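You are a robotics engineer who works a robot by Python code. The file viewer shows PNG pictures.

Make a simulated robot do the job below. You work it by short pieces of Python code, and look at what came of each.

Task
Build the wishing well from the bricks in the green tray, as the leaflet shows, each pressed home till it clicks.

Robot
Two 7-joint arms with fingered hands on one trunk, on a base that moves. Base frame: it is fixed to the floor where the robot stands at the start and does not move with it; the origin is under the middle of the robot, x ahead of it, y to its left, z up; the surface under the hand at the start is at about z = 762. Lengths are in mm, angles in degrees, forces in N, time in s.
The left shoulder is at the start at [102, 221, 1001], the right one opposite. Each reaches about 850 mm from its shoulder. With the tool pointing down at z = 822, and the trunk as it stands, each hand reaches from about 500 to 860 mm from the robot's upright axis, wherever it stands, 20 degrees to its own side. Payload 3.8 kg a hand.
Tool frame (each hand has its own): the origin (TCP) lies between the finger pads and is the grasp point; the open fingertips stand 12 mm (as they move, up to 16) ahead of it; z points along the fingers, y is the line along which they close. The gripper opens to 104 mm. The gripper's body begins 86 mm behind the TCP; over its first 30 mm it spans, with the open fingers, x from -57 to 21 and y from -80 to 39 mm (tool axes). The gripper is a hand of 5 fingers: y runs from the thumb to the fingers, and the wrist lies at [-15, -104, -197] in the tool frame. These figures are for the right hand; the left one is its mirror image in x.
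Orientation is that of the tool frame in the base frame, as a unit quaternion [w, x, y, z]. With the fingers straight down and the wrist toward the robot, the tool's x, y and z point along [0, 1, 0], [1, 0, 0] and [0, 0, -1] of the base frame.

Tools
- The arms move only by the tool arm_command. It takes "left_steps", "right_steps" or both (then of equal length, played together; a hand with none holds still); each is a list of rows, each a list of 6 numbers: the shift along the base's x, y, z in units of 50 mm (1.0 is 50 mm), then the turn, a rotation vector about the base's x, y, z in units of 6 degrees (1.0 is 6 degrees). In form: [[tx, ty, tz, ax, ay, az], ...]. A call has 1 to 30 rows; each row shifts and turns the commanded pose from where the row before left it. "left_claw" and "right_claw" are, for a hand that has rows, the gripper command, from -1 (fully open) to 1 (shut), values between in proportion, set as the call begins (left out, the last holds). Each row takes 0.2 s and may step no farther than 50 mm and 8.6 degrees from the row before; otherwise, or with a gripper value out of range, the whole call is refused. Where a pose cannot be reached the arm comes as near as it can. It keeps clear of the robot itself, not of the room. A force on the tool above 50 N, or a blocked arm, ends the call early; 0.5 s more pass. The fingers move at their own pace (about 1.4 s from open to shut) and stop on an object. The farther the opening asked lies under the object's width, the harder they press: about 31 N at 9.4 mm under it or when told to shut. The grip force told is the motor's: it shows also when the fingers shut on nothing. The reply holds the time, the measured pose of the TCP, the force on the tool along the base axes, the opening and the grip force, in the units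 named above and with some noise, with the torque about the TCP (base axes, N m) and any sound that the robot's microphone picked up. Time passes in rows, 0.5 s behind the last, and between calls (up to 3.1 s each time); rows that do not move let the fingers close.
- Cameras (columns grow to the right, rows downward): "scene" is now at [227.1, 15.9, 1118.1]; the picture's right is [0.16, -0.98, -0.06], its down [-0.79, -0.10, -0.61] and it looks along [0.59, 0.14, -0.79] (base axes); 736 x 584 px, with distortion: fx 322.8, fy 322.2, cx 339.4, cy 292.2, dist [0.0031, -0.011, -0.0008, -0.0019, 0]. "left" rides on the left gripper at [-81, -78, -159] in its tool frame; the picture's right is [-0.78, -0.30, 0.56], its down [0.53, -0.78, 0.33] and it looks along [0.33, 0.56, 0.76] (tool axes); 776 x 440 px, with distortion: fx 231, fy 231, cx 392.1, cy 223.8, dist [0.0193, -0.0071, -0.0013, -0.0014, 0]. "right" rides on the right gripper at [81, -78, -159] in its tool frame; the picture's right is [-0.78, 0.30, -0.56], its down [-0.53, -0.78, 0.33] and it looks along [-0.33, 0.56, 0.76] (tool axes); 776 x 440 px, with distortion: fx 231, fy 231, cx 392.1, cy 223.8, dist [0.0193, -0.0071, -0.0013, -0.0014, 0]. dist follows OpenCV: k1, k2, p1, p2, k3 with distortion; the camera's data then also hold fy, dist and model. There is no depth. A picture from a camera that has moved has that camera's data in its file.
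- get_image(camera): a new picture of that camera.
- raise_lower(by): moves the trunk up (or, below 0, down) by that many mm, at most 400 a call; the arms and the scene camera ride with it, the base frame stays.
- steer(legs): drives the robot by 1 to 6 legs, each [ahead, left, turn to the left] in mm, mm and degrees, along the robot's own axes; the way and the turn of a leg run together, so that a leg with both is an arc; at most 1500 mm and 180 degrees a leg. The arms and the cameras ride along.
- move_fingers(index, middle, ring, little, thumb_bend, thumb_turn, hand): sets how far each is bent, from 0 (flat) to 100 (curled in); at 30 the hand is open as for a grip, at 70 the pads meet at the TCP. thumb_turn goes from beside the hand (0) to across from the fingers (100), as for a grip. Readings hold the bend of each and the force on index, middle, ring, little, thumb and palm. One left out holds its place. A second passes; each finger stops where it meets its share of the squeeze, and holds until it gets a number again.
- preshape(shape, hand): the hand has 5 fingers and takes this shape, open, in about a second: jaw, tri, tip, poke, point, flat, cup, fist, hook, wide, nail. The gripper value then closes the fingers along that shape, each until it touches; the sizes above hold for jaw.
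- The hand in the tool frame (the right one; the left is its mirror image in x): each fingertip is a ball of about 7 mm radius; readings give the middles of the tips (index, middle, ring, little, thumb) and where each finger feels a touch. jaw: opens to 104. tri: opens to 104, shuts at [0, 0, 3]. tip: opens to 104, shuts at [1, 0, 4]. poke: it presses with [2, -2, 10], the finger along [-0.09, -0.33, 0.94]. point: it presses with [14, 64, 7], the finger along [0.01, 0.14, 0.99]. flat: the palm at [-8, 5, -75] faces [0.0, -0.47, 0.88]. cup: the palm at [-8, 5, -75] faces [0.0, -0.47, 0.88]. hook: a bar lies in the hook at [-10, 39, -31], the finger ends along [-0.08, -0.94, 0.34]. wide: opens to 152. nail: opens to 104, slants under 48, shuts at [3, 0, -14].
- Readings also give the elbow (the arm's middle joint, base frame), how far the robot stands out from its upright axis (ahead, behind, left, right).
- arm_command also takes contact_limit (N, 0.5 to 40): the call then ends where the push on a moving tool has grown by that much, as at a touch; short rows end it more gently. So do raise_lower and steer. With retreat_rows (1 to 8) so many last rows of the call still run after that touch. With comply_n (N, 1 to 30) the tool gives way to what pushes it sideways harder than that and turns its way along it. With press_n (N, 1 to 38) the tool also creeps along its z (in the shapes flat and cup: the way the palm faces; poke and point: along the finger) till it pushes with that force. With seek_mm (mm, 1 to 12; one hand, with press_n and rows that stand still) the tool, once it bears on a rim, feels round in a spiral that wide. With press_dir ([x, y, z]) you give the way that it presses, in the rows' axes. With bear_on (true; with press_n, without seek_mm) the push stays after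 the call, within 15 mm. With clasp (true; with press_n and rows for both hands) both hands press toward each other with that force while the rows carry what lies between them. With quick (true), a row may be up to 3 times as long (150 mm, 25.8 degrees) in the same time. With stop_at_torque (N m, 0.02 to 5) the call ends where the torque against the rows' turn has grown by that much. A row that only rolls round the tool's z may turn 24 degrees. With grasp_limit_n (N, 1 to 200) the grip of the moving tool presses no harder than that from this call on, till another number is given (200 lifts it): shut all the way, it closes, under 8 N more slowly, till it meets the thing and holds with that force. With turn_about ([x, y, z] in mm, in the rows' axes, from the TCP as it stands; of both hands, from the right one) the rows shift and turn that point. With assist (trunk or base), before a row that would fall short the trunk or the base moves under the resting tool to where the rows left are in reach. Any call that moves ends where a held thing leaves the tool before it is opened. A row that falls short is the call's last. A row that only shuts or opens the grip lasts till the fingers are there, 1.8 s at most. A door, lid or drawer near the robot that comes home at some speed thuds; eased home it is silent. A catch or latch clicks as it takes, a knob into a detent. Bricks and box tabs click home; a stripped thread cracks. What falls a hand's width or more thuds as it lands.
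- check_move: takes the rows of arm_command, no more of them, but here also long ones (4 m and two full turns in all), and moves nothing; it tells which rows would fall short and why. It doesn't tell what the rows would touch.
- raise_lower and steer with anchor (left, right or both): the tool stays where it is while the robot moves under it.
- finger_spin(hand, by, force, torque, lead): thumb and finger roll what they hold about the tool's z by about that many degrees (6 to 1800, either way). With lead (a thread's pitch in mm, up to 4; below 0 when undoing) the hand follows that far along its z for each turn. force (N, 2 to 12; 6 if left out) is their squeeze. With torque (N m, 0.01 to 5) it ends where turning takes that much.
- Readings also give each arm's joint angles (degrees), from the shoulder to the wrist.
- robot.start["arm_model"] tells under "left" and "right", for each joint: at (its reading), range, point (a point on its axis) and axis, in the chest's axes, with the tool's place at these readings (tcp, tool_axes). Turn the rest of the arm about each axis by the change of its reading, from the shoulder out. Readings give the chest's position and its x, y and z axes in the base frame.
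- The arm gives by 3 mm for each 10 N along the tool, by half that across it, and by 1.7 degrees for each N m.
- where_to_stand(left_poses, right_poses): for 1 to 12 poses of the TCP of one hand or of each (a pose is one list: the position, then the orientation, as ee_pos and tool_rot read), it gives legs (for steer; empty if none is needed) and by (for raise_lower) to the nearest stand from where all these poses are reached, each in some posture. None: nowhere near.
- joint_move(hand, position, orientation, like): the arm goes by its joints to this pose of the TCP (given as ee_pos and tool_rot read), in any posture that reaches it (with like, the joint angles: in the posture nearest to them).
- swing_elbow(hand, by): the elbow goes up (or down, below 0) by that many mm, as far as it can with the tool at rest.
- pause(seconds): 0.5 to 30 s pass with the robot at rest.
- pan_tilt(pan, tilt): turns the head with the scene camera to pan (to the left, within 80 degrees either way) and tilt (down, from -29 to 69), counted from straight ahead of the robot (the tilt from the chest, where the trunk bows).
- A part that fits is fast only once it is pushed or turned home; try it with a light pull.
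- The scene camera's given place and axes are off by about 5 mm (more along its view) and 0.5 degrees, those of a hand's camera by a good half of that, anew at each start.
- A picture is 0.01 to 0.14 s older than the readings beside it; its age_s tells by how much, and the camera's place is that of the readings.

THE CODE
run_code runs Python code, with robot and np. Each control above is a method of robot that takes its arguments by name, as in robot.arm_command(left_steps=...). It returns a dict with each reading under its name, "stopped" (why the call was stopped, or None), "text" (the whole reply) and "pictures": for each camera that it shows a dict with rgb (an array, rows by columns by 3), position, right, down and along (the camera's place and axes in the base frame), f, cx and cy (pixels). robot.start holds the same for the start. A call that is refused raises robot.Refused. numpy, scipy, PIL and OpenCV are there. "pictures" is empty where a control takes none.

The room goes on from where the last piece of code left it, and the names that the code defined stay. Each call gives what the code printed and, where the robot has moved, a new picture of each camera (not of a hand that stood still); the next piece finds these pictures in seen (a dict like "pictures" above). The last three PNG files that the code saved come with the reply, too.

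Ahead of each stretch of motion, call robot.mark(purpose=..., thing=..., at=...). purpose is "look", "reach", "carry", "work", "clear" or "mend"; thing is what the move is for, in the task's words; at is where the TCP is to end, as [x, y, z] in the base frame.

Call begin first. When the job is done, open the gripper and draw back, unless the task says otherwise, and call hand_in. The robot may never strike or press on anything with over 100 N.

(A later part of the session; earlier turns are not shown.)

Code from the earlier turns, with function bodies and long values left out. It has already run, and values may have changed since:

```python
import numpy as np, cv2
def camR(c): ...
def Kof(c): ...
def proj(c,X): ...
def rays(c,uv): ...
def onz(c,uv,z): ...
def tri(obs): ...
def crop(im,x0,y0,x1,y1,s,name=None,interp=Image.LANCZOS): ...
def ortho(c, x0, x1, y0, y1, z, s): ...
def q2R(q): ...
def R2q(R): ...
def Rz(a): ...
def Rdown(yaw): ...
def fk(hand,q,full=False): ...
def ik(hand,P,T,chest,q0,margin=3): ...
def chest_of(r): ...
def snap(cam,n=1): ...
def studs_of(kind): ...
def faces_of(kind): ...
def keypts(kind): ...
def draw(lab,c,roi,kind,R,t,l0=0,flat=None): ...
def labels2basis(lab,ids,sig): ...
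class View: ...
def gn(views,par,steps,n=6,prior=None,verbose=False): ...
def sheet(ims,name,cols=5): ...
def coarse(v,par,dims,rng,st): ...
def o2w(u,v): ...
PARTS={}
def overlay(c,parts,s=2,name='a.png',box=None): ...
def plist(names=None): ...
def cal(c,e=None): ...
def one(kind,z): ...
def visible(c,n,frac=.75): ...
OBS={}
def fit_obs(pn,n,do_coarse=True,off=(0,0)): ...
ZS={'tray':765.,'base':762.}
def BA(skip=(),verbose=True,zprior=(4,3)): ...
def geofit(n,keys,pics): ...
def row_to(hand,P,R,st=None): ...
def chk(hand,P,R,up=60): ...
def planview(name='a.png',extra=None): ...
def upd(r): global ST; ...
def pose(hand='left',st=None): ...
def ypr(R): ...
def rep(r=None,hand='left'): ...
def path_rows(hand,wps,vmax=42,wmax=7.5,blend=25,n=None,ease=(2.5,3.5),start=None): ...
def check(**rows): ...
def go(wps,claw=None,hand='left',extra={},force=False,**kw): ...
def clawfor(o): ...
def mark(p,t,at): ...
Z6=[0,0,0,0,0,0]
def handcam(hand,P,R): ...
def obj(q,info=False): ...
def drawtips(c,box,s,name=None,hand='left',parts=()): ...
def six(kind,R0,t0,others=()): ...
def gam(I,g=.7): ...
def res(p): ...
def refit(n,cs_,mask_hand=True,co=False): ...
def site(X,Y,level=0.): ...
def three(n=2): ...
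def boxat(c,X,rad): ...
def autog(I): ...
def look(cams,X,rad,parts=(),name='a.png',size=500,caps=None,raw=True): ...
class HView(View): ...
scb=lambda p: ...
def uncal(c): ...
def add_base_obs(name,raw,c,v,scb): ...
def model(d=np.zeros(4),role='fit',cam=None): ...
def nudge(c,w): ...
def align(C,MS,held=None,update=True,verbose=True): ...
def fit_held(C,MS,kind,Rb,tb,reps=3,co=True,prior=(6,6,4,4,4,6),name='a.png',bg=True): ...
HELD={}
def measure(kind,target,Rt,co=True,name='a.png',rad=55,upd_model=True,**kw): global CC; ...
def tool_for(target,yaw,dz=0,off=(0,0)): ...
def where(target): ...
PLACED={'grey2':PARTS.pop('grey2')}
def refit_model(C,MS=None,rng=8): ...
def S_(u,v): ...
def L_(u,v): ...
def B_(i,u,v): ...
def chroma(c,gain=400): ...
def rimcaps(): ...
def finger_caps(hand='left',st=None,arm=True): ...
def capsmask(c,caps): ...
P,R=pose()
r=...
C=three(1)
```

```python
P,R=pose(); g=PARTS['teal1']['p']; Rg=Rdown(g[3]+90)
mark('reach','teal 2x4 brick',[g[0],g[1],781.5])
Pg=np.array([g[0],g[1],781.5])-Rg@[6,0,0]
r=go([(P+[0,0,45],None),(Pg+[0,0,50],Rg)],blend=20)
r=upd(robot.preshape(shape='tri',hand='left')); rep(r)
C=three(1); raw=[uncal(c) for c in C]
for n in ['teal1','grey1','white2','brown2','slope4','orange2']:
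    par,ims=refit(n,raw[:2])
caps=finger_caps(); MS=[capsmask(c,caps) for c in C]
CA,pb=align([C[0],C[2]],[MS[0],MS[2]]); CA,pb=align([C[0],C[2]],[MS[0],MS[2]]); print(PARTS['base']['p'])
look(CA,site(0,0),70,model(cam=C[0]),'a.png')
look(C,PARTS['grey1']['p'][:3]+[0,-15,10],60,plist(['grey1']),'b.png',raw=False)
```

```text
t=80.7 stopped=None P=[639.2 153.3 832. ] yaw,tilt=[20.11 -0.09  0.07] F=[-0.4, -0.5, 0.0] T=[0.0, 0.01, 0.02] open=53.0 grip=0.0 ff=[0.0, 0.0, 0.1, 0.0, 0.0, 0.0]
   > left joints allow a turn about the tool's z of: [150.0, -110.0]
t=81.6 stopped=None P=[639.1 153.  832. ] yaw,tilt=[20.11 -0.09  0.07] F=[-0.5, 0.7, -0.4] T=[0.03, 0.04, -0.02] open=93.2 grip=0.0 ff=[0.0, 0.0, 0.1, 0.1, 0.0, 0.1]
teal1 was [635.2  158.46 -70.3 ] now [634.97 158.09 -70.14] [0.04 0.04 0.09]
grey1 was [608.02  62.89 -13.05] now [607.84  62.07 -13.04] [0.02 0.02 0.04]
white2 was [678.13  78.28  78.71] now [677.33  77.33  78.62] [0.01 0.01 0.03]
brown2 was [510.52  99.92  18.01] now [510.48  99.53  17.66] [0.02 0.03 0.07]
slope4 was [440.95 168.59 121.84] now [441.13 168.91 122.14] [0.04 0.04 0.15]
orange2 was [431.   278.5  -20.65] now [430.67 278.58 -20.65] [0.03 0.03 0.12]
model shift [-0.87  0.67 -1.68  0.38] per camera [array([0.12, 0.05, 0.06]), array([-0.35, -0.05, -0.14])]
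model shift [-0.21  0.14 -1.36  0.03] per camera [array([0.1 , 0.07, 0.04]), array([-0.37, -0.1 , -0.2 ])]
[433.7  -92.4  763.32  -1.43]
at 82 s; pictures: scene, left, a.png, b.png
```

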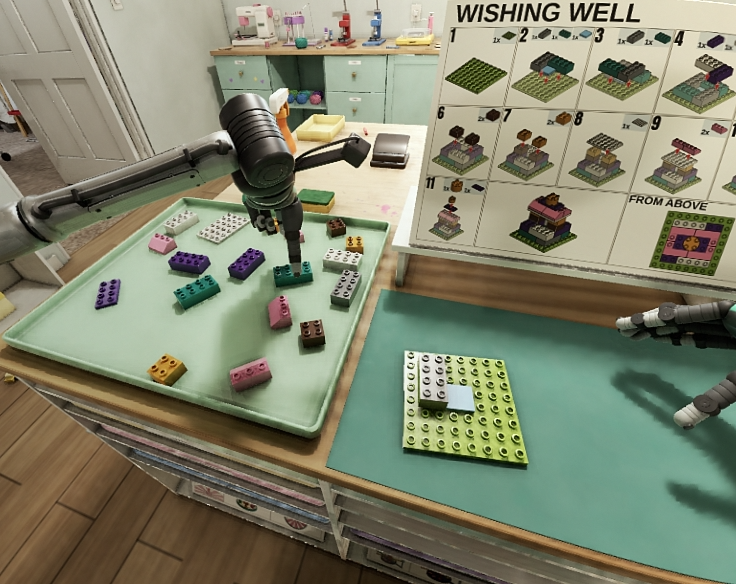

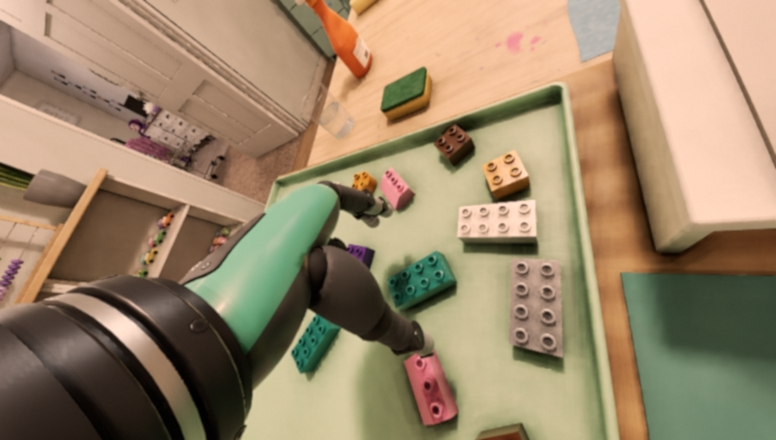

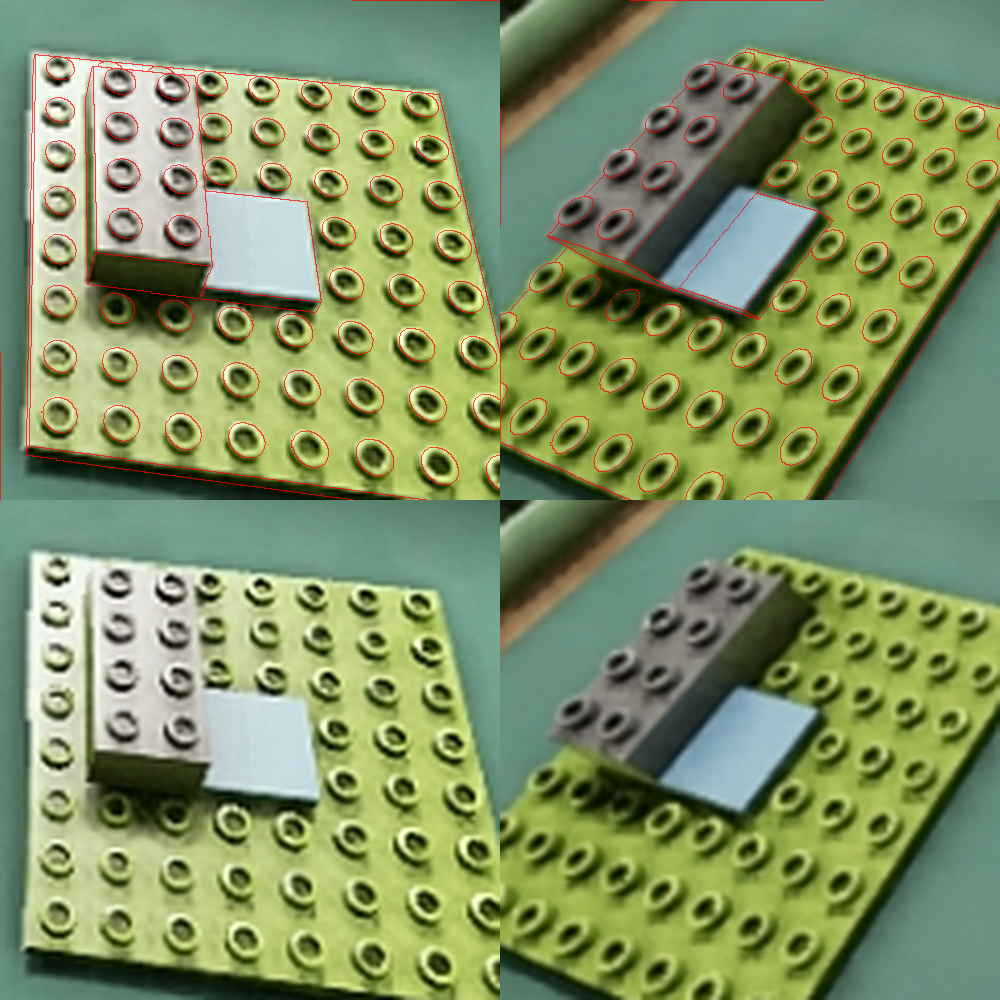

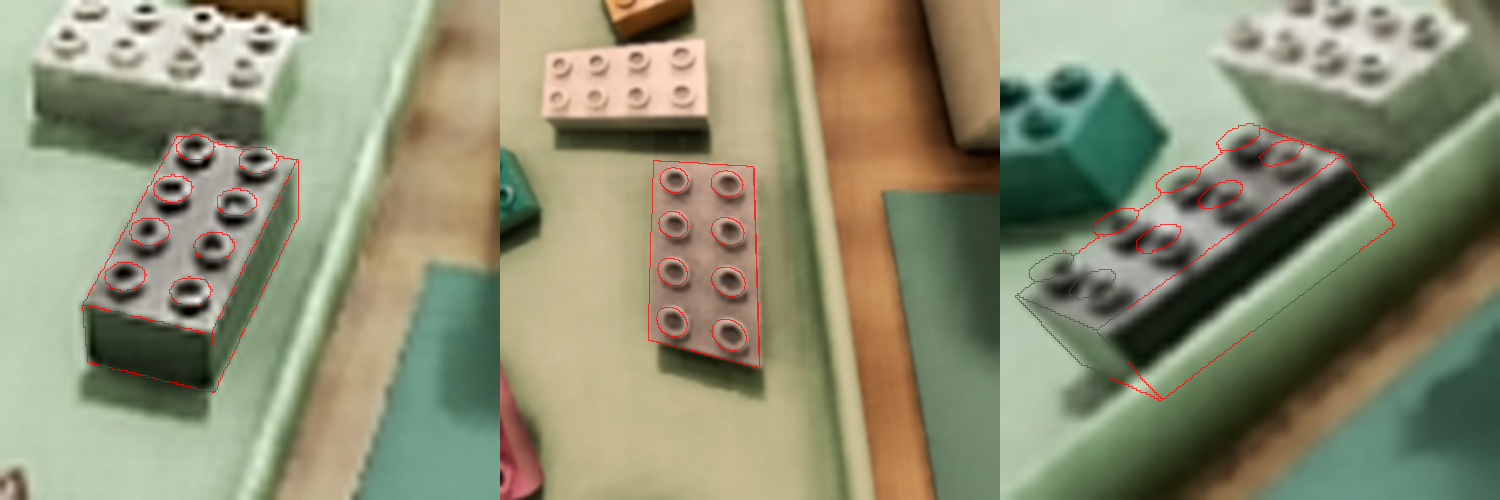

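```python
KEEP={'L_teal1':C}
def grip_and_lift(limit=10,wait=2):
    r=upd(robot.arm_command(left_steps=[Z6],left_claw=1,grasp_limit_n=limit)); rep(r); return r
def grasp_pose(n,psi,xoff,z):
    g=PARTS[n]['p']; R=Rdown(psi); return np.array([g[0],g[1],z])-R@[xoff,0,0],R
def set_held(n,psi,xoff,z,yoff=-3.5,dz=2.1):
    g=PARTS[n]['p']; R=Rdown(psi); HELD['R']=R.T@Rz(g[3]); HELD['t']=np.array([xoff,yoff,z-ZS['tray']+dz]); HELD['kind']=PARTS[n]['kind']; HELD['name']=n
def take(n):
    PLACED[n]=PARTS.pop(n)
    for k in [k for k in OBS if k[1]==n]: OBS.pop(k)
def nearest_yaw(psi_place,sym=180):
    # yaw of the piece on the baseplate for this turn of the hand
    Rp=Rdown(psi_place)@HELD['R']; y=np.degrees(np.arctan2(Rp[1,0],Rp[0,0])); return float(np.round(y/90)*90)
g=PARTS['teal1']['p']; psi=g[3]+90
Pg,Rg=grasp_pose('teal1',psi,6,781.5); set_held('teal1',psi,6,781.5)
r=go([(Pg,Rg)],claw=clawfor(44),n=7,ease=(4,3)); print(r['left_fingertips'])
grip_and_lift()
tg=(32,-16,0); yw=nearest_yaw(0); print(yw)
Ph,Rh=tool_for(tg,yw,13,(3,-6))
mark('carry','teal 2x4 brick',tool_for(tg,yw)[0])
r=upd(robot.arm_command(left_steps=[Z6,[0,0,.08,0,0,0],[0,0,.2,0,0,0],[0,0,.25,0,0,0]])); rep(r); print(r['left_fingertips'])
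```

```text
t=85.5 stopped=None P=[634.9 153.6 780.9] yaw,tilt=[19.63 -0.03  0.16] F=[0.0, 0.6, -0.1] T=[0.0, -0.03, -0.03] open=43.3 grip=0.0 ff=[0.1, 0.0, 0.0, 0.1, 0.0, 0.0]
   > left joints allow a turn about the tool's z of: [160.0, -110.0]
[[-8.8, 28.9, 4.1], [8.7, 28.4, 3.8], [24.7, -7.4, -55.4], [35.7, -8.6, -62.1], [-0.2, -29.7, 2.3]]
t=86.8 stopped=None P=[637.1 152.8 782.9] yaw,tilt=[19.79 -0.04 -0.25] F=[2.6, 0.8, 5.8] T=[0.02, -0.03, 0.02] open=17.5 grip=4.1 ff=[0.0, 0.0, 0.0, 0.0, 0.0, 0.0]
   > left_mean force: [0.6, 0.46, 2.44]
   > right_mean force: [-0.04, 0.21, 0.1]
   > left joints allow a turn about the tool's z of: [160.0, -110.0]
-90.0
t=88.1 stopped=None P=[635.9 150.7 808.5] yaw,tilt=[19.54  0.04  0.25] F=[-0.4, 0.7, 0.4] T=[0.01, 0.0, 0.02] open=17.5 grip=10.4 ff=[5.9, 5.3, 0.1, 0.1, 11.0, 0.0]
   > left_touch: [[-8.8, 13.7, 4.2], [8.4, 13.7, 6.4], -, -, [0.4, -17.9, 3.0]]
   > left joints allow a turn about the tool's z of: [150.0, -110.0]
[[-9.0, 14.8, 3.8], [9.1, 16.2, 3.4], [24.3, -5.6, -63.8], [36.0, -7.1, -68.8], [1.0, -20.3, 2.7]]
at 88 s; pictures: scene, left
```

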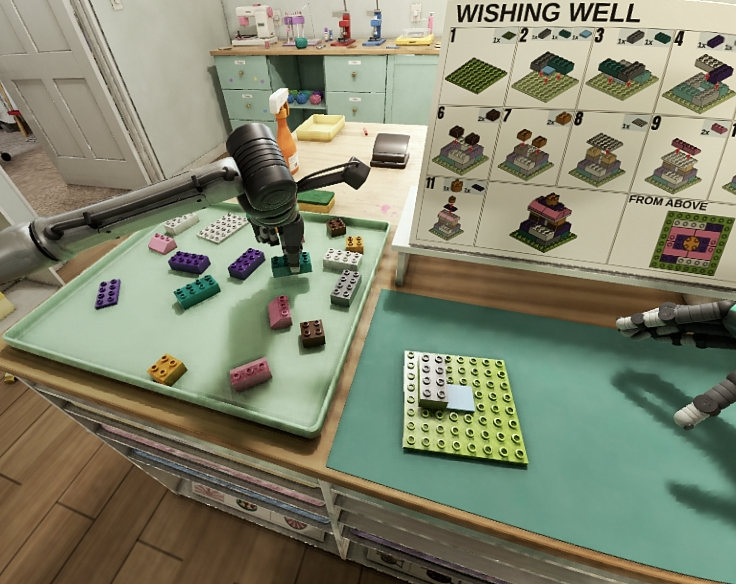

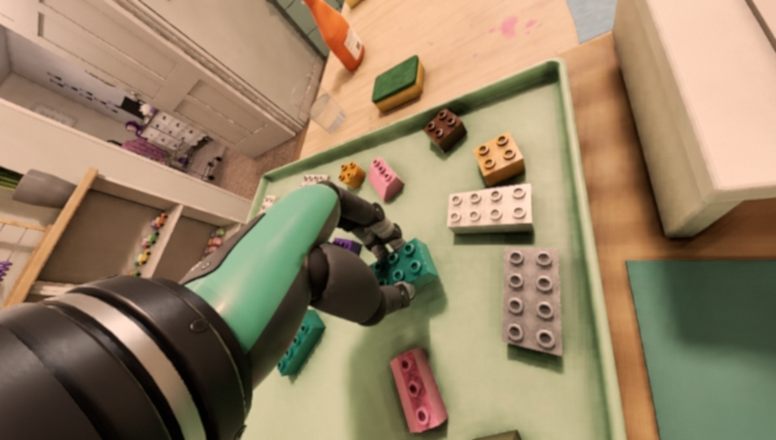

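```python
C=three(1); print('stand corner',tri([(C[0],(393,246)),(C[1],(716,198))]))
KEEP['L_grey1']=C
P,R=pose()
r=go([(P+[-15,-15,22],None),(Ph+[0,0,36],Rh),(Ph,Rh)],claw=1,extra=dict(grasp_limit_n=18),blend=18); print(r['left_fingertips'])
measure('b24',tg,yw);
```

```text
stand corner (array([628.62,  -5.74, 846.88]), [array([-0.8,  0.5]), array([ 5.3, -3. ])])
t=91.0 stopped=None P=[ 470.7 -119.9  797. ] yaw,tilt=[-1.3  -0.41 -0.24] F=[0.1, -0.5, 0.5] T=[-0.02, 0.0, 0.05] open=15.9 grip=18.4 ff=[9.3, 9.5, 0.0, 0.1, 18.9, 0.0]
   > left_touch: [[-9.0, 13.3, 3.7], [8.2, 13.8, 5.7], -, -, [1.4, -17.2, 3.0]]
   > left joints allow a turn about the tool's z of: [210.0, -100.0]
[[-9.0, 14.8, 3.8], [9.1, 16.2, 3.4], [24.3, -5.5, -65.6], [37.0, -5.7, -71.0], [0.9, -19.5, 3.3]]
model shift [-0.27  0.25 -0.62 -0.08] per camera [array([ 0.09, -0.06,  0.07]), array([-0.  ,  0.04,  0.02]), array([-0.11, -0.29, -0.35])]
fit [ 1.71  1.18 -0.6   1.47  1.91 -2.32] sd [0.08 0.07 0.05 0.11 0.18 0.09] views 3
piece - site [ 4.2  -3.66 10.95] turn err [ 1.06  1.67 -2.1 ] in tool [ 7.22 -1.82 16.88] [1.96 1.41 2.31]
at 91 s; pictures: scene, left, a.png
```

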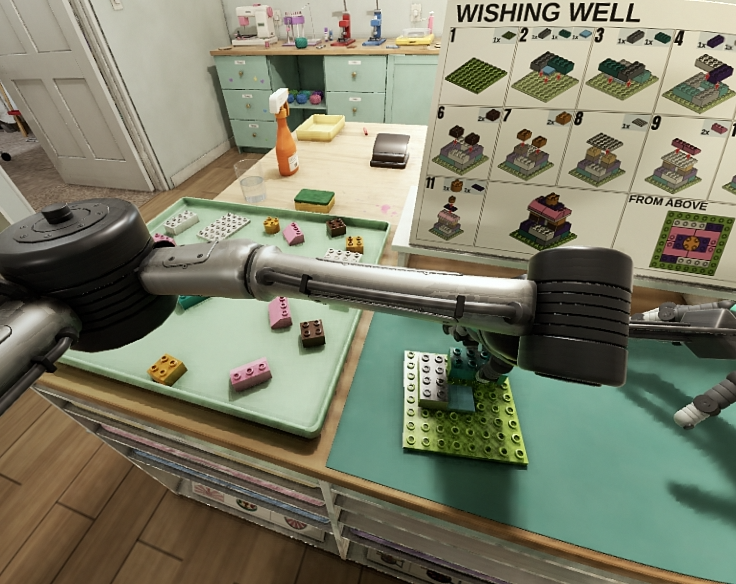

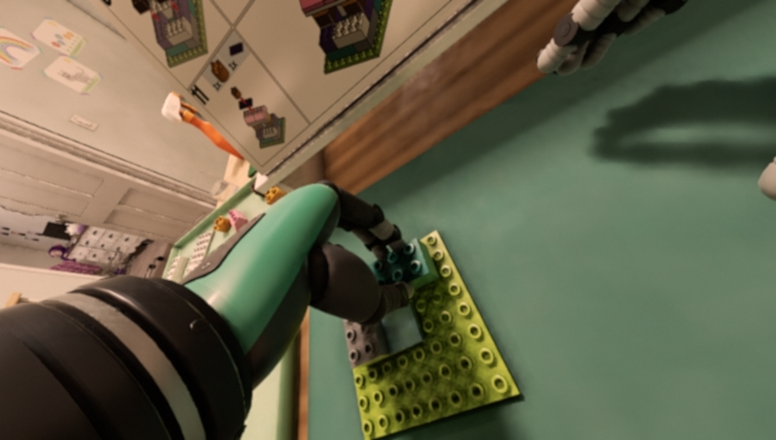

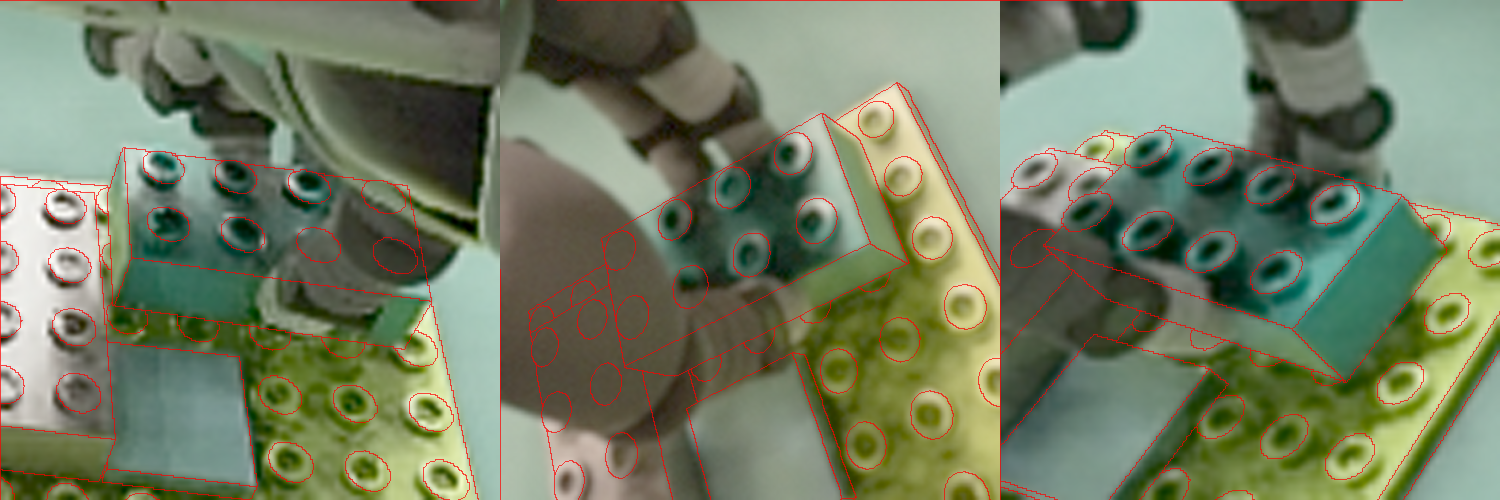

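```python
def seat(tg,yw,off=(0,0),dz=8,lim=5,n=3):
    P1,R1=tool_for(tg,yw,dz,off); rows=path_rows('left',[(P1,R1)],n=n,ease=(1.2,1.2))+[[0,0,-.05,0,0,0]]*int(np.ceil((dz+1.5)/2.5))
    r=upd(robot.arm_command(left_steps=rows,contact_limit=lim)); rep(r); where(tg); return r
def press(f=20,n=5,**kw):
    r=upd(robot.arm_command(left_steps=[Z6]*n,press_n=f,press_dir=[0,0,-1],**kw)); rep(r); return r
r=seat(tg,yw,(0.6,-0.4))
measure('b24',tg,yw,co=False);
```

```text
t=93.0 stopped=stopped in row 7 (left hand): the force on the tool changed by as much as was asked; the commanded pose now lies on the row's line, as far along as the tool got P=[ 467.4 -116.3  789.6] yaw,tilt=[ 0.49 -1.05 -1.71] F=[0.5, -0.6, 1.9] T=[-0.02, 0.03, 0.02] open=15.9 grip=18.0 ff=[10.1, 8.6, 0.0, 0.0, 18.8, 0.0]
   > left_touch: [[-7.6, 14.3, 4.5], [9.4, 13.8, 5.7], -, -, [0.8, -17.8, 3.3]]
   > left joints allow a turn about the tool's z of: [240.0, -90.0]
   > stopped in row 7 (left hand): the force on the tool changed by as much as was asked; the commanded pose now lies on the row's line, as far along as the tool got
   piece-site (if no slip) [ 1.03 -0.39  3.43]
model shift [-0.07  0.07 -0.02  0.14] per camera [array([-0.01,  0.09, -0.03]), array([ 0.07, -0.03,  0.  ]), array([-0.11, -0.04, -0.07])]
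fit [-0.14 -1.3  -0.12 -0.21 -0.29  0.09] sd [0.09 0.08 0.07 0.14 0.22 0.12] views 3
piece - site [ 0.95 -1.84  3.31] turn err [ 0.18 -0.06 -0.36] in tool [ 5.92 -1.98 17.02] [1.66 1.2  2.22]
at 93 s; pictures: scene, left, a.png
```

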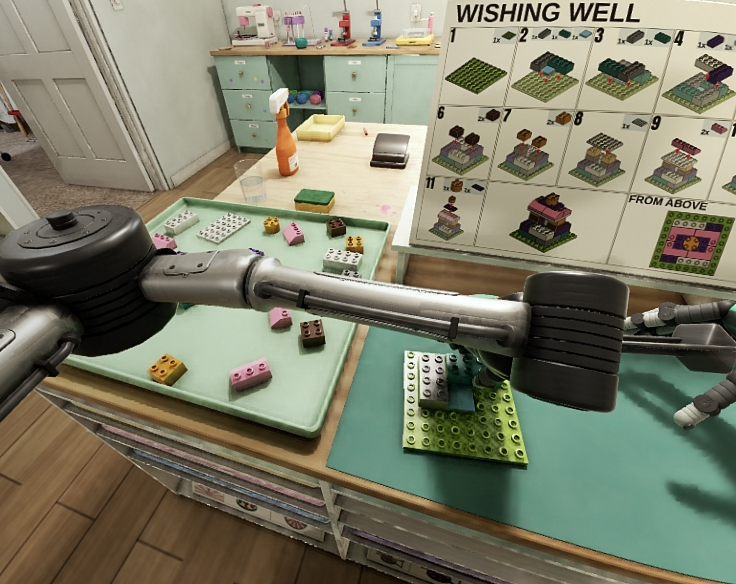

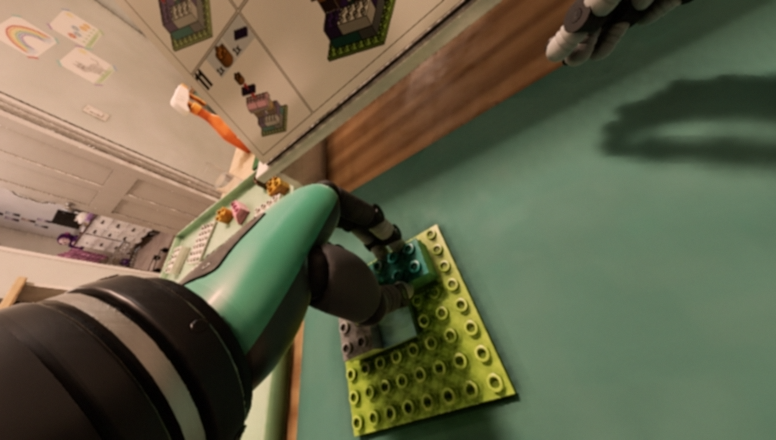

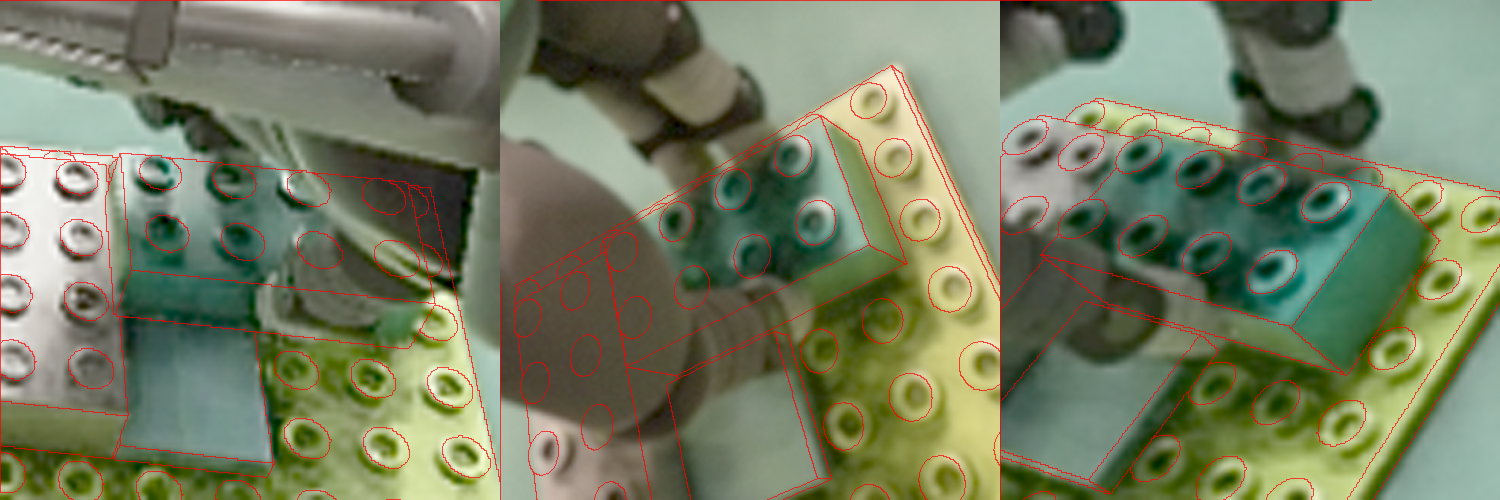

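```python
def nudge_press(tg,yw,f=20,n=5,gain=1.0):
    P,R=pose(); e=(site(*tg)-(P+R@HELD['t']))*gain
    mark('work',HELD.get('word','brick'),tool_for(tg,yw)[0])
    if np.hypot(e[0],e[1])>1.2:
        r=upd(robot.arm_command(left_steps=[[e[0]/50,e[1]/50,0,0,0,0]])); rep(r)
    r=press(f,n); where(tg); return r
HELD['word']='teal 2x4 brick'
r=nudge_press(tg,yw)
```

```text
t=93.5 stopped=None P=[ 466.6 -114.5  789.3] yaw,tilt=[ 0.49 -1.05 -1.71] F=[1.0, -0.7, -0.1] T=[0.01, -0.03, 0.03] open=15.8 grip=18.1 ff=[10.5, 8.7, 0.0, 0.0, 18.6, 0.1]
   > left_touch: [[-7.7, 13.7, 3.7], [9.7, 15.2, 6.3], -, -, [0.8, -17.5, 2.8]]
   > left joints allow a turn about the tool's z of: [240.0, -90.0]
t=94.9 stopped=None P=[ 467.5 -114.3  787.9] yaw,tilt=[ 0.81 -1.36 -2.52] F=[-0.9, -1.2, 20.7] T=[0.1, 0.04, -0.04] open=16.4 grip=18.0 ff=[9.9, 16.8, 0.1, 0.1, 22.7, 0.0]
   > left_mean force: [-0.08, -0.48, 15.05]
   > left_touch: [[-7.9, 14.2, 4.4], [10.8, 14.1, 8.8], -, -, [2.1, -18.2, 3.6]]
   > right_mean force: [0.11, 0.04, 0.03]
   > left joints allow a turn about the tool's z of: [240.0, -90.0]
   piece-site (if no slip) [1.21 0.06 1.56]
at 95 s; pictures: scene
```

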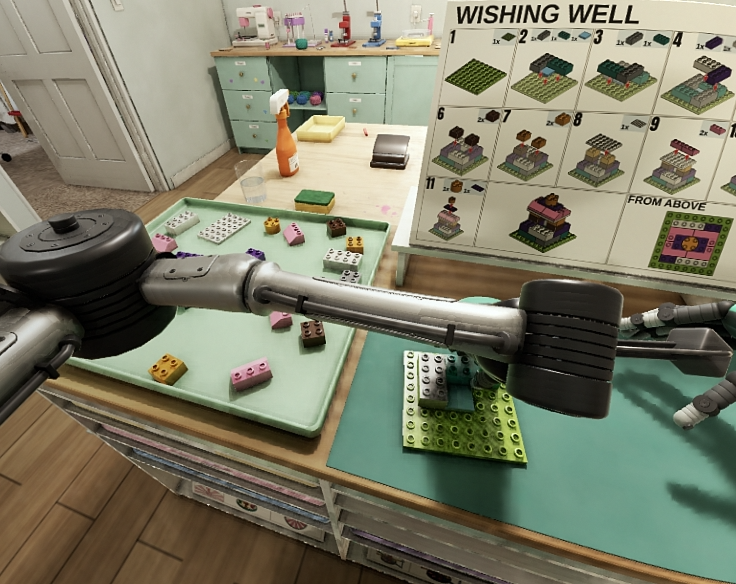

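```python
measure('b24',tg,yw,co=False);
look(CC,site(*tg)+[0,0,10],50,model()+[('b24',Rz(PARTS['base']['p'][3]+90),site(*tg))],'b.png')
```

```text
model shift [-0.36  0.11 -0.68 -0.08] per camera [array([0.38, 0.3 , 0.13]), array([-0.08, -0.05, -0.05]), array([1.44, 0.12, 0.47])]
fit [ 0.27  1.56 -2.17  0.84  1.02  0.59] sd [0.1  0.08 0.08 0.15 0.25 0.13] views 3
piece - site [ 1.82  1.57 -0.61] turn err [0.7  0.15 0.63] in tool [ 7.53 -1.79 19.16] [2.67 2.06 1.64]
at 95 s; pictures: a.png, b.png
```

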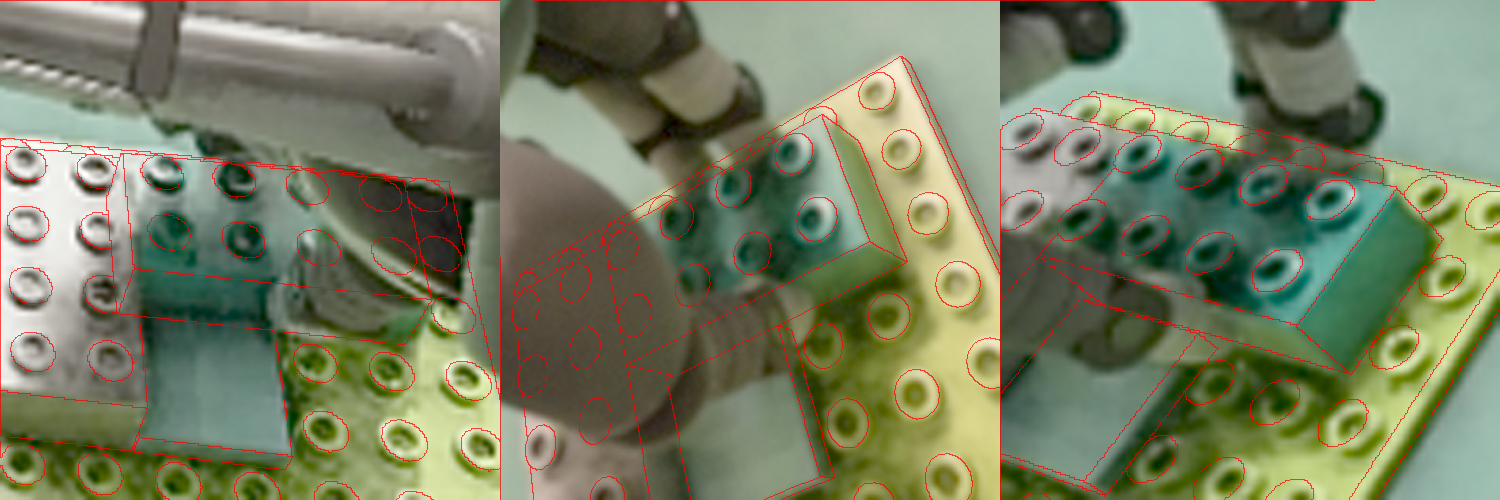

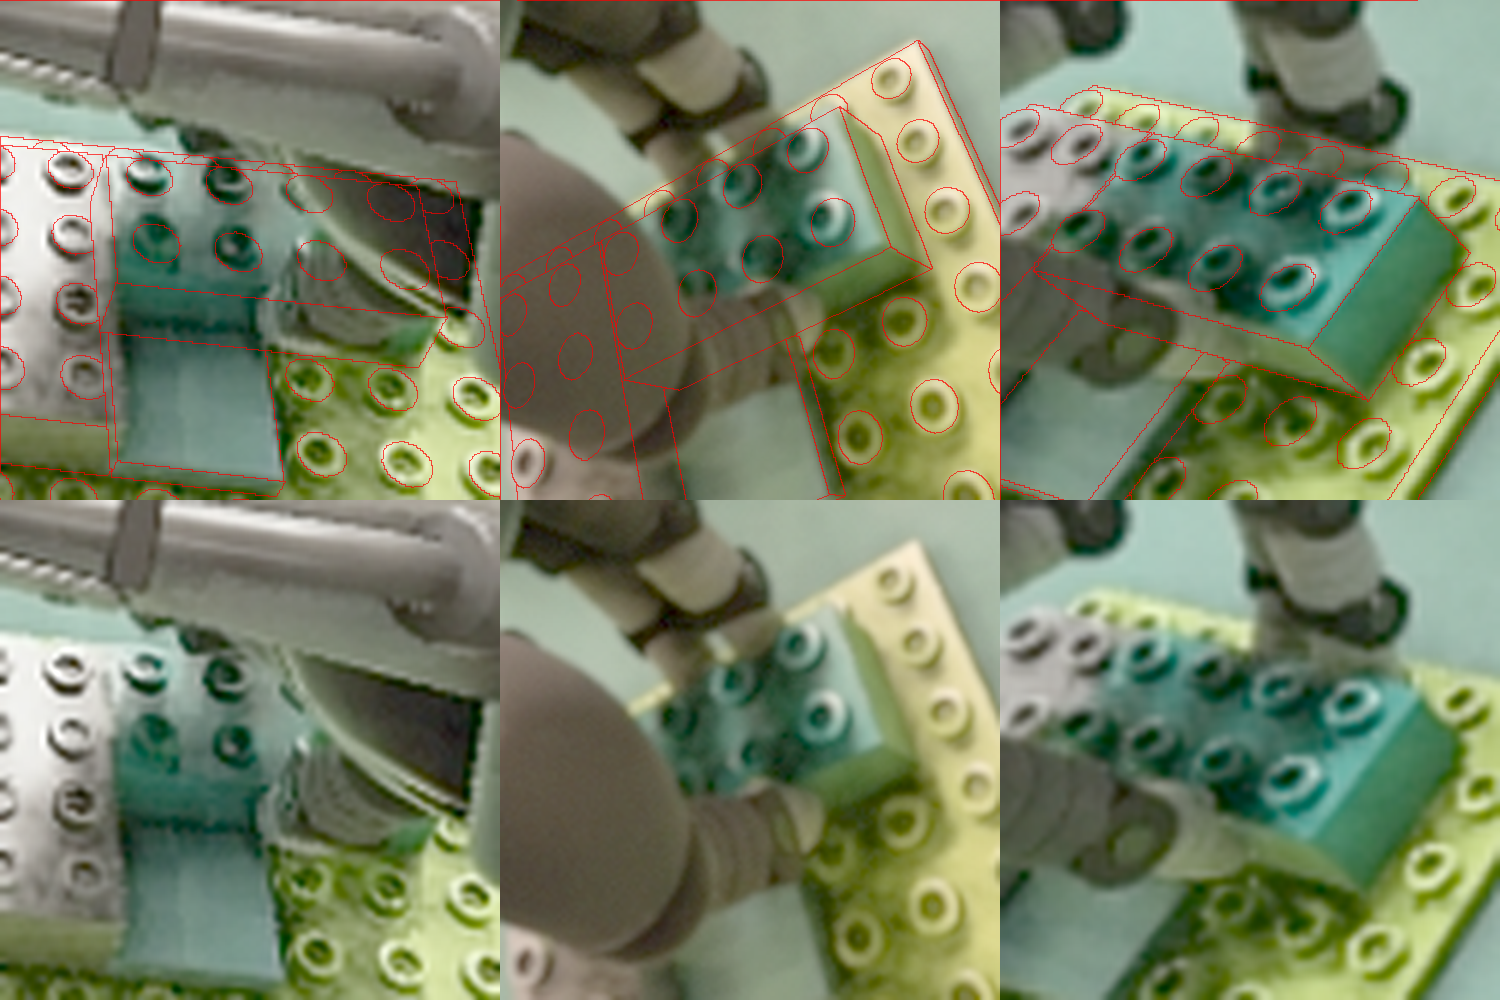

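```python
HELD['t']=np.array([6.3,-1.9,17.0])
r=upd(robot.arm_command(left_steps=[Z6,[-.018,0,0,0,0,0],[-.018,0,0,0,0,0],Z6],press_n=6,press_dir=[0,0,-1])); rep(r); where(tg)
r=press(22); where(tg)
```

```text
t=95.8 stopped=None P=[ 466.3 -114.1  786.9] yaw,tilt=[ 0.97 -1.04 -2.03] F=[3.0, -2.0, 5.7] T=[0.06, -0.01, -0.06] open=16.4 grip=17.9 ff=[10.6, 13.2, 0.0, 0.0, 18.2, 0.0]
   > left_touch: [[-8.4, 13.9, 4.0], [10.1, 15.0, 7.5], -, -, [0.5, -17.5, 3.4]]
   > left joints allow a turn about the tool's z of: [240.0, -90.0]
   piece-site (if no slip) [0.29 0.64 0.61]
t=97.0 stopped=None P=[ 465.6 -114.2  788.3] yaw,tilt=[ 0.97 -1.28 -2.28] F=[1.4, -1.0, 22.9] T=[0.15, 0.08, -0.06] open=17.0 grip=18.2 ff=[10.5, 18.6, 0.1, 0.0, 23.7, 0.0]
   > left_mean force: [2.06, -1.35, 18.12]
   > left_touch: [[-9.0, 13.8, 4.5], [11.5, 14.3, 8.9], -, -, [2.3, -16.8, 4.1]]
   > right_mean force: [0.11, 0.0, 0.11]
   > left joints allow a turn about the tool's z of: [240.0, -90.0]
   piece-site (if no slip) [-0.33  0.45  1.98]
at 97 s; pictures: scene
```

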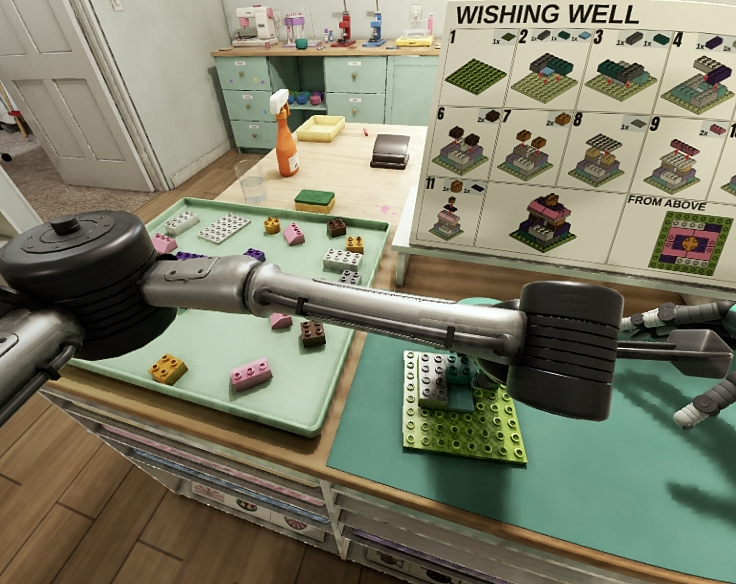

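```python
measure('b24',tg,yw,co=False,prior=(3,3,1.0,2,2,3));
C=three(3); caps=finger_caps(); MS=[capsmask(c,caps) for c in C]
P,R=pose(); CA,pb=align(C,MS,('b24',R@HELD['R'],P+R@HELD['t']),update=False)
look(CA,site(*tg)+[0,8,12],46,model(pb)+[('b24',Rz(PARTS['base']['p'][3]+pb[3]+90),site(*tg)+pb[:3])],'b.png')
```

```text
model shift [ 0.09  0.14 -0.45  0.18] per camera [array([ 0.15,  0.3 , -0.  ]), array([-0.1 , -0.09, -0.08]), array([1.31, 0.15, 0.47])]
fit [ 1.24 -1.01 -1.52 -0.57  0.5  -0.56] sd [0.09 0.08 0.07 0.14 0.22 0.11] views 3
piece - site [ 0.79 -0.77  0.46] turn err [0.21 0.9  0.05] in tool [ 5.3  -0.74 18.59] [3.18 1.48 2.19]
model shift [ 0.03  0.04 -0.5   0.01] per camera [array([0.14, 0.27, 0.01]), array([-0.11, -0.08, -0.08]), array([1.36, 0.17, 0.5 ])]
at 97 s; pictures: a.png, b.png
```

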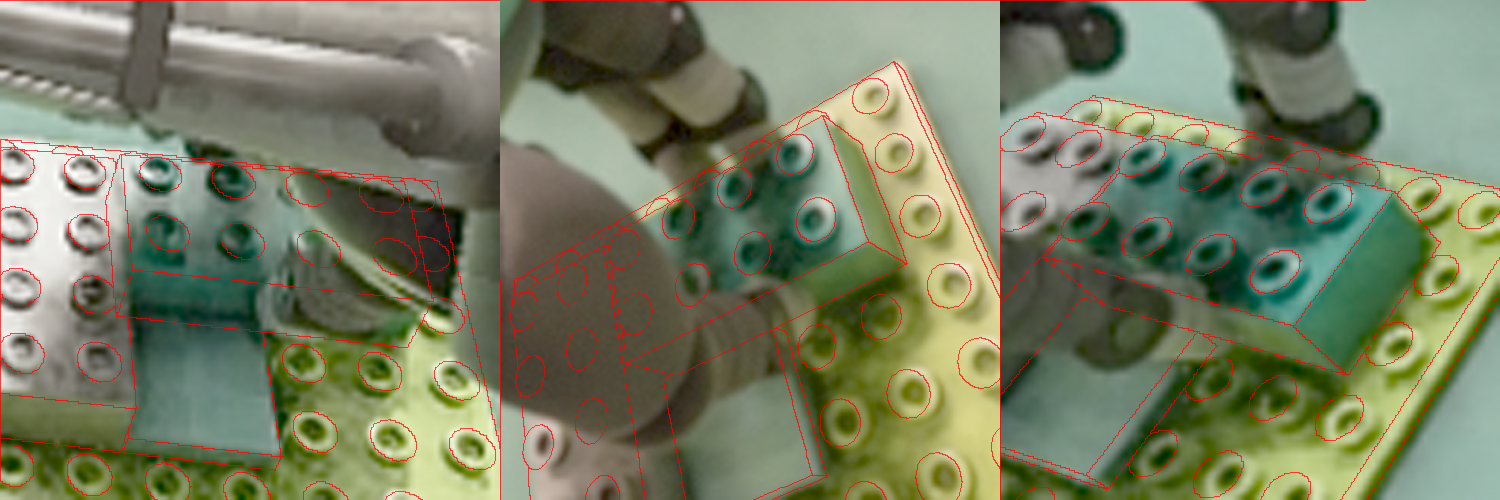

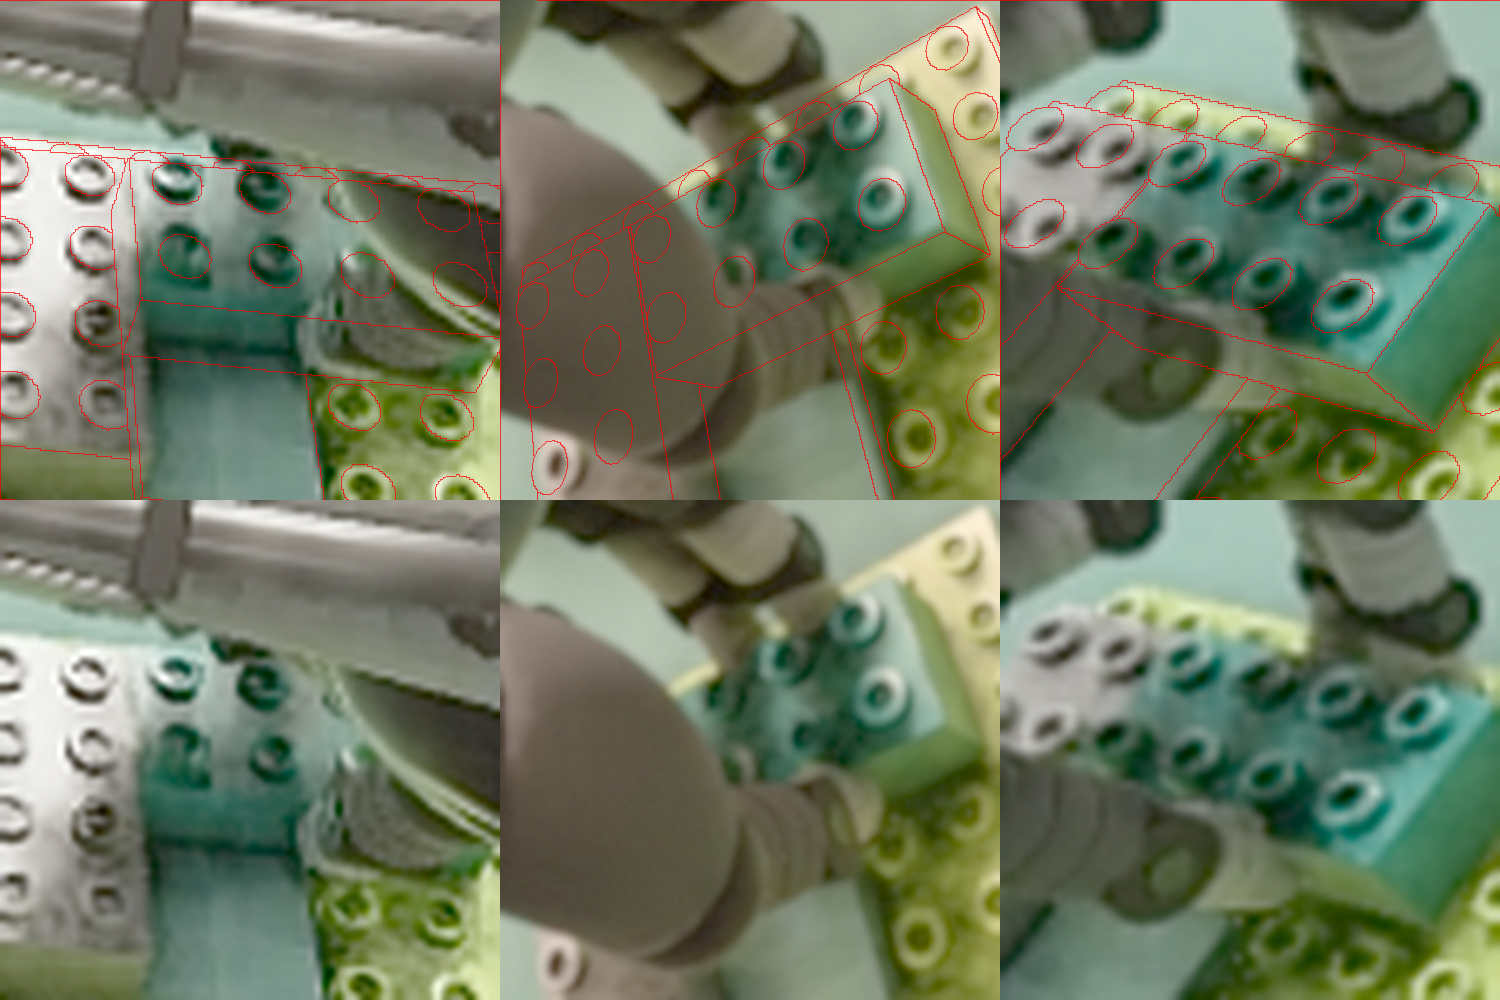

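```python
r=press(30,4); where(tg); print(r['left_fingertips'],r['chest position'],r['left_joint angles'])
```

```text
t=98.0 stopped=None P=[ 465.2 -114.3  788. ] yaw,tilt=[ 0.97 -1.11 -2.44] F=[2.3, -1.4, 30.6] T=[0.16, 0.15, 0.05] open=17.2 grip=18.0 ff=[11.3, 19.9, 0.0, 0.0, 30.1, 0.1]
   > left_mean force: [1.49, -0.11, 27.57]
   > left_touch: [[-9.5, 14.8, 4.4], [11.8, 15.1, 9.2], -, -, [2.7, -18.1, 5.7]]
   > right_mean force: [-0.09, 0.26, 0.11]
   > left joints allow a turn about the tool's z of: [240.0, -90.0]
   piece-site (if no slip) [ 0.44 -0.83  0.17]
[[-8.7, 16.4, 4.6], [8.9, 17.3, 4.0], [24.3, -5.5, -65.6], [37.0, -5.7, -71.0], [1.2, -17.1, 2.5]] [61.9, 0.7, 1014.3] [102.4, 7.4, -89.1, 109.4, 45.0, -98.9, 99.4]
at 98 s; pictures: scene
```

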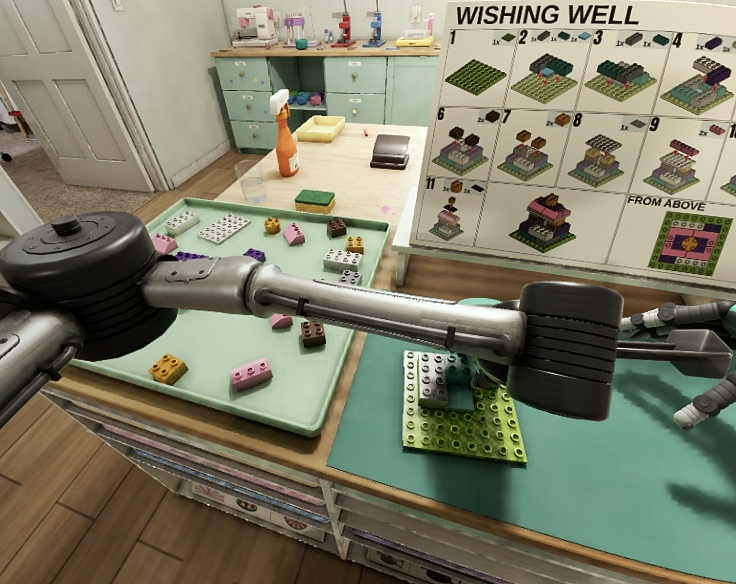

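```python
mark('mend','teal 2x4 brick',pose()[0]+[0,0,2])
r=upd(robot.arm_command(left_steps=[[0,0,.09,0,0,0]]*2)); rep(r)
P,R=pose()
r=upd(robot.arm_command(left_steps=[Z6,[0,0,(791.3-P[2])/50,0,0,0]],left_claw=clawfor(38))); rep(r); print(r['left_fingertips'])
C=three(2); caps=finger_caps(); MS=[capsmask(c,caps) for c in C]
Rb=Rz(PARTS['base']['p'][3]+90)
for k in range(2): CA,pb=align(C,MS,('b24',Rb,site(*tg)+[0,0,2]))
R2,t2=fit_held(CA,MS,'b24',Rb,site(*tg)+[0,0,2],co=False)
look(CA,site(*tg)+[0,8,12],46,model()+[('b24',Rb,site(*tg))],'b.png')
```

```text
t=98.6 stopped=None P=[ 465.2 -114.2  788.3] yaw,tilt=[ 0.97 -1.12 -2.28] F=[3.2, -1.8, 9.8] T=[0.06, 0.03, -0.03] open=16.9 grip=18.1 ff=[10.9, 15.1, 0.1, 0.0, 19.9, 0.0]
   > left_touch: [[-8.9, 14.9, 4.3], [10.3, 14.6, 8.6], -, -, [0.8, -16.0, 3.0]]
   > left joints allow a turn about the tool's z of: [240.0, -90.0]
t=101.2 stopped=None P=[ 466.1 -114.   785.1] yaw,tilt=[ 0.97 -1.12 -2.12] F=[0.1, -0.6, 0.7] T=[0.03, 0.01, 0.02] open=38.9 grip=0.0 ff=[0.1, 0.0, 0.0, 0.0, 0.5, 0.0]
   > left_touch: [-, -, -, -, [0.9, -27.9, 10.2]]
   > left joints allow a turn about the tool's z of: [240.0, -90.0]
[[-8.5, 25.9, 3.7], [8.9, 26.1, 3.8], [24.6, -6.3, -56.1], [35.8, -8.7, -63.6], [1.0, -26.9, 3.2]]
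model shift [ 0.27  0.07 -0.64 -0.09] per camera [array([ 0.04,  0.11, -0.01]), array([-0.02, -0.07, -0.05]), array([0.31, 0.7 , 0.83])]
model shift [ 0.03  0.01 -0.58 -0.01] per camera [array([ 0.03,  0.12, -0.02]), array([-0.01, -0.08, -0.05]), array([0.4 , 0.73, 0.88])]
fit [-0.15 -0.05  1.18  0.5   1.71  0.18] sd [0.13 0.1  0.13 0.21 0.26 0.14] views 3
at 101 s; pictures: scene, left, b.png
```

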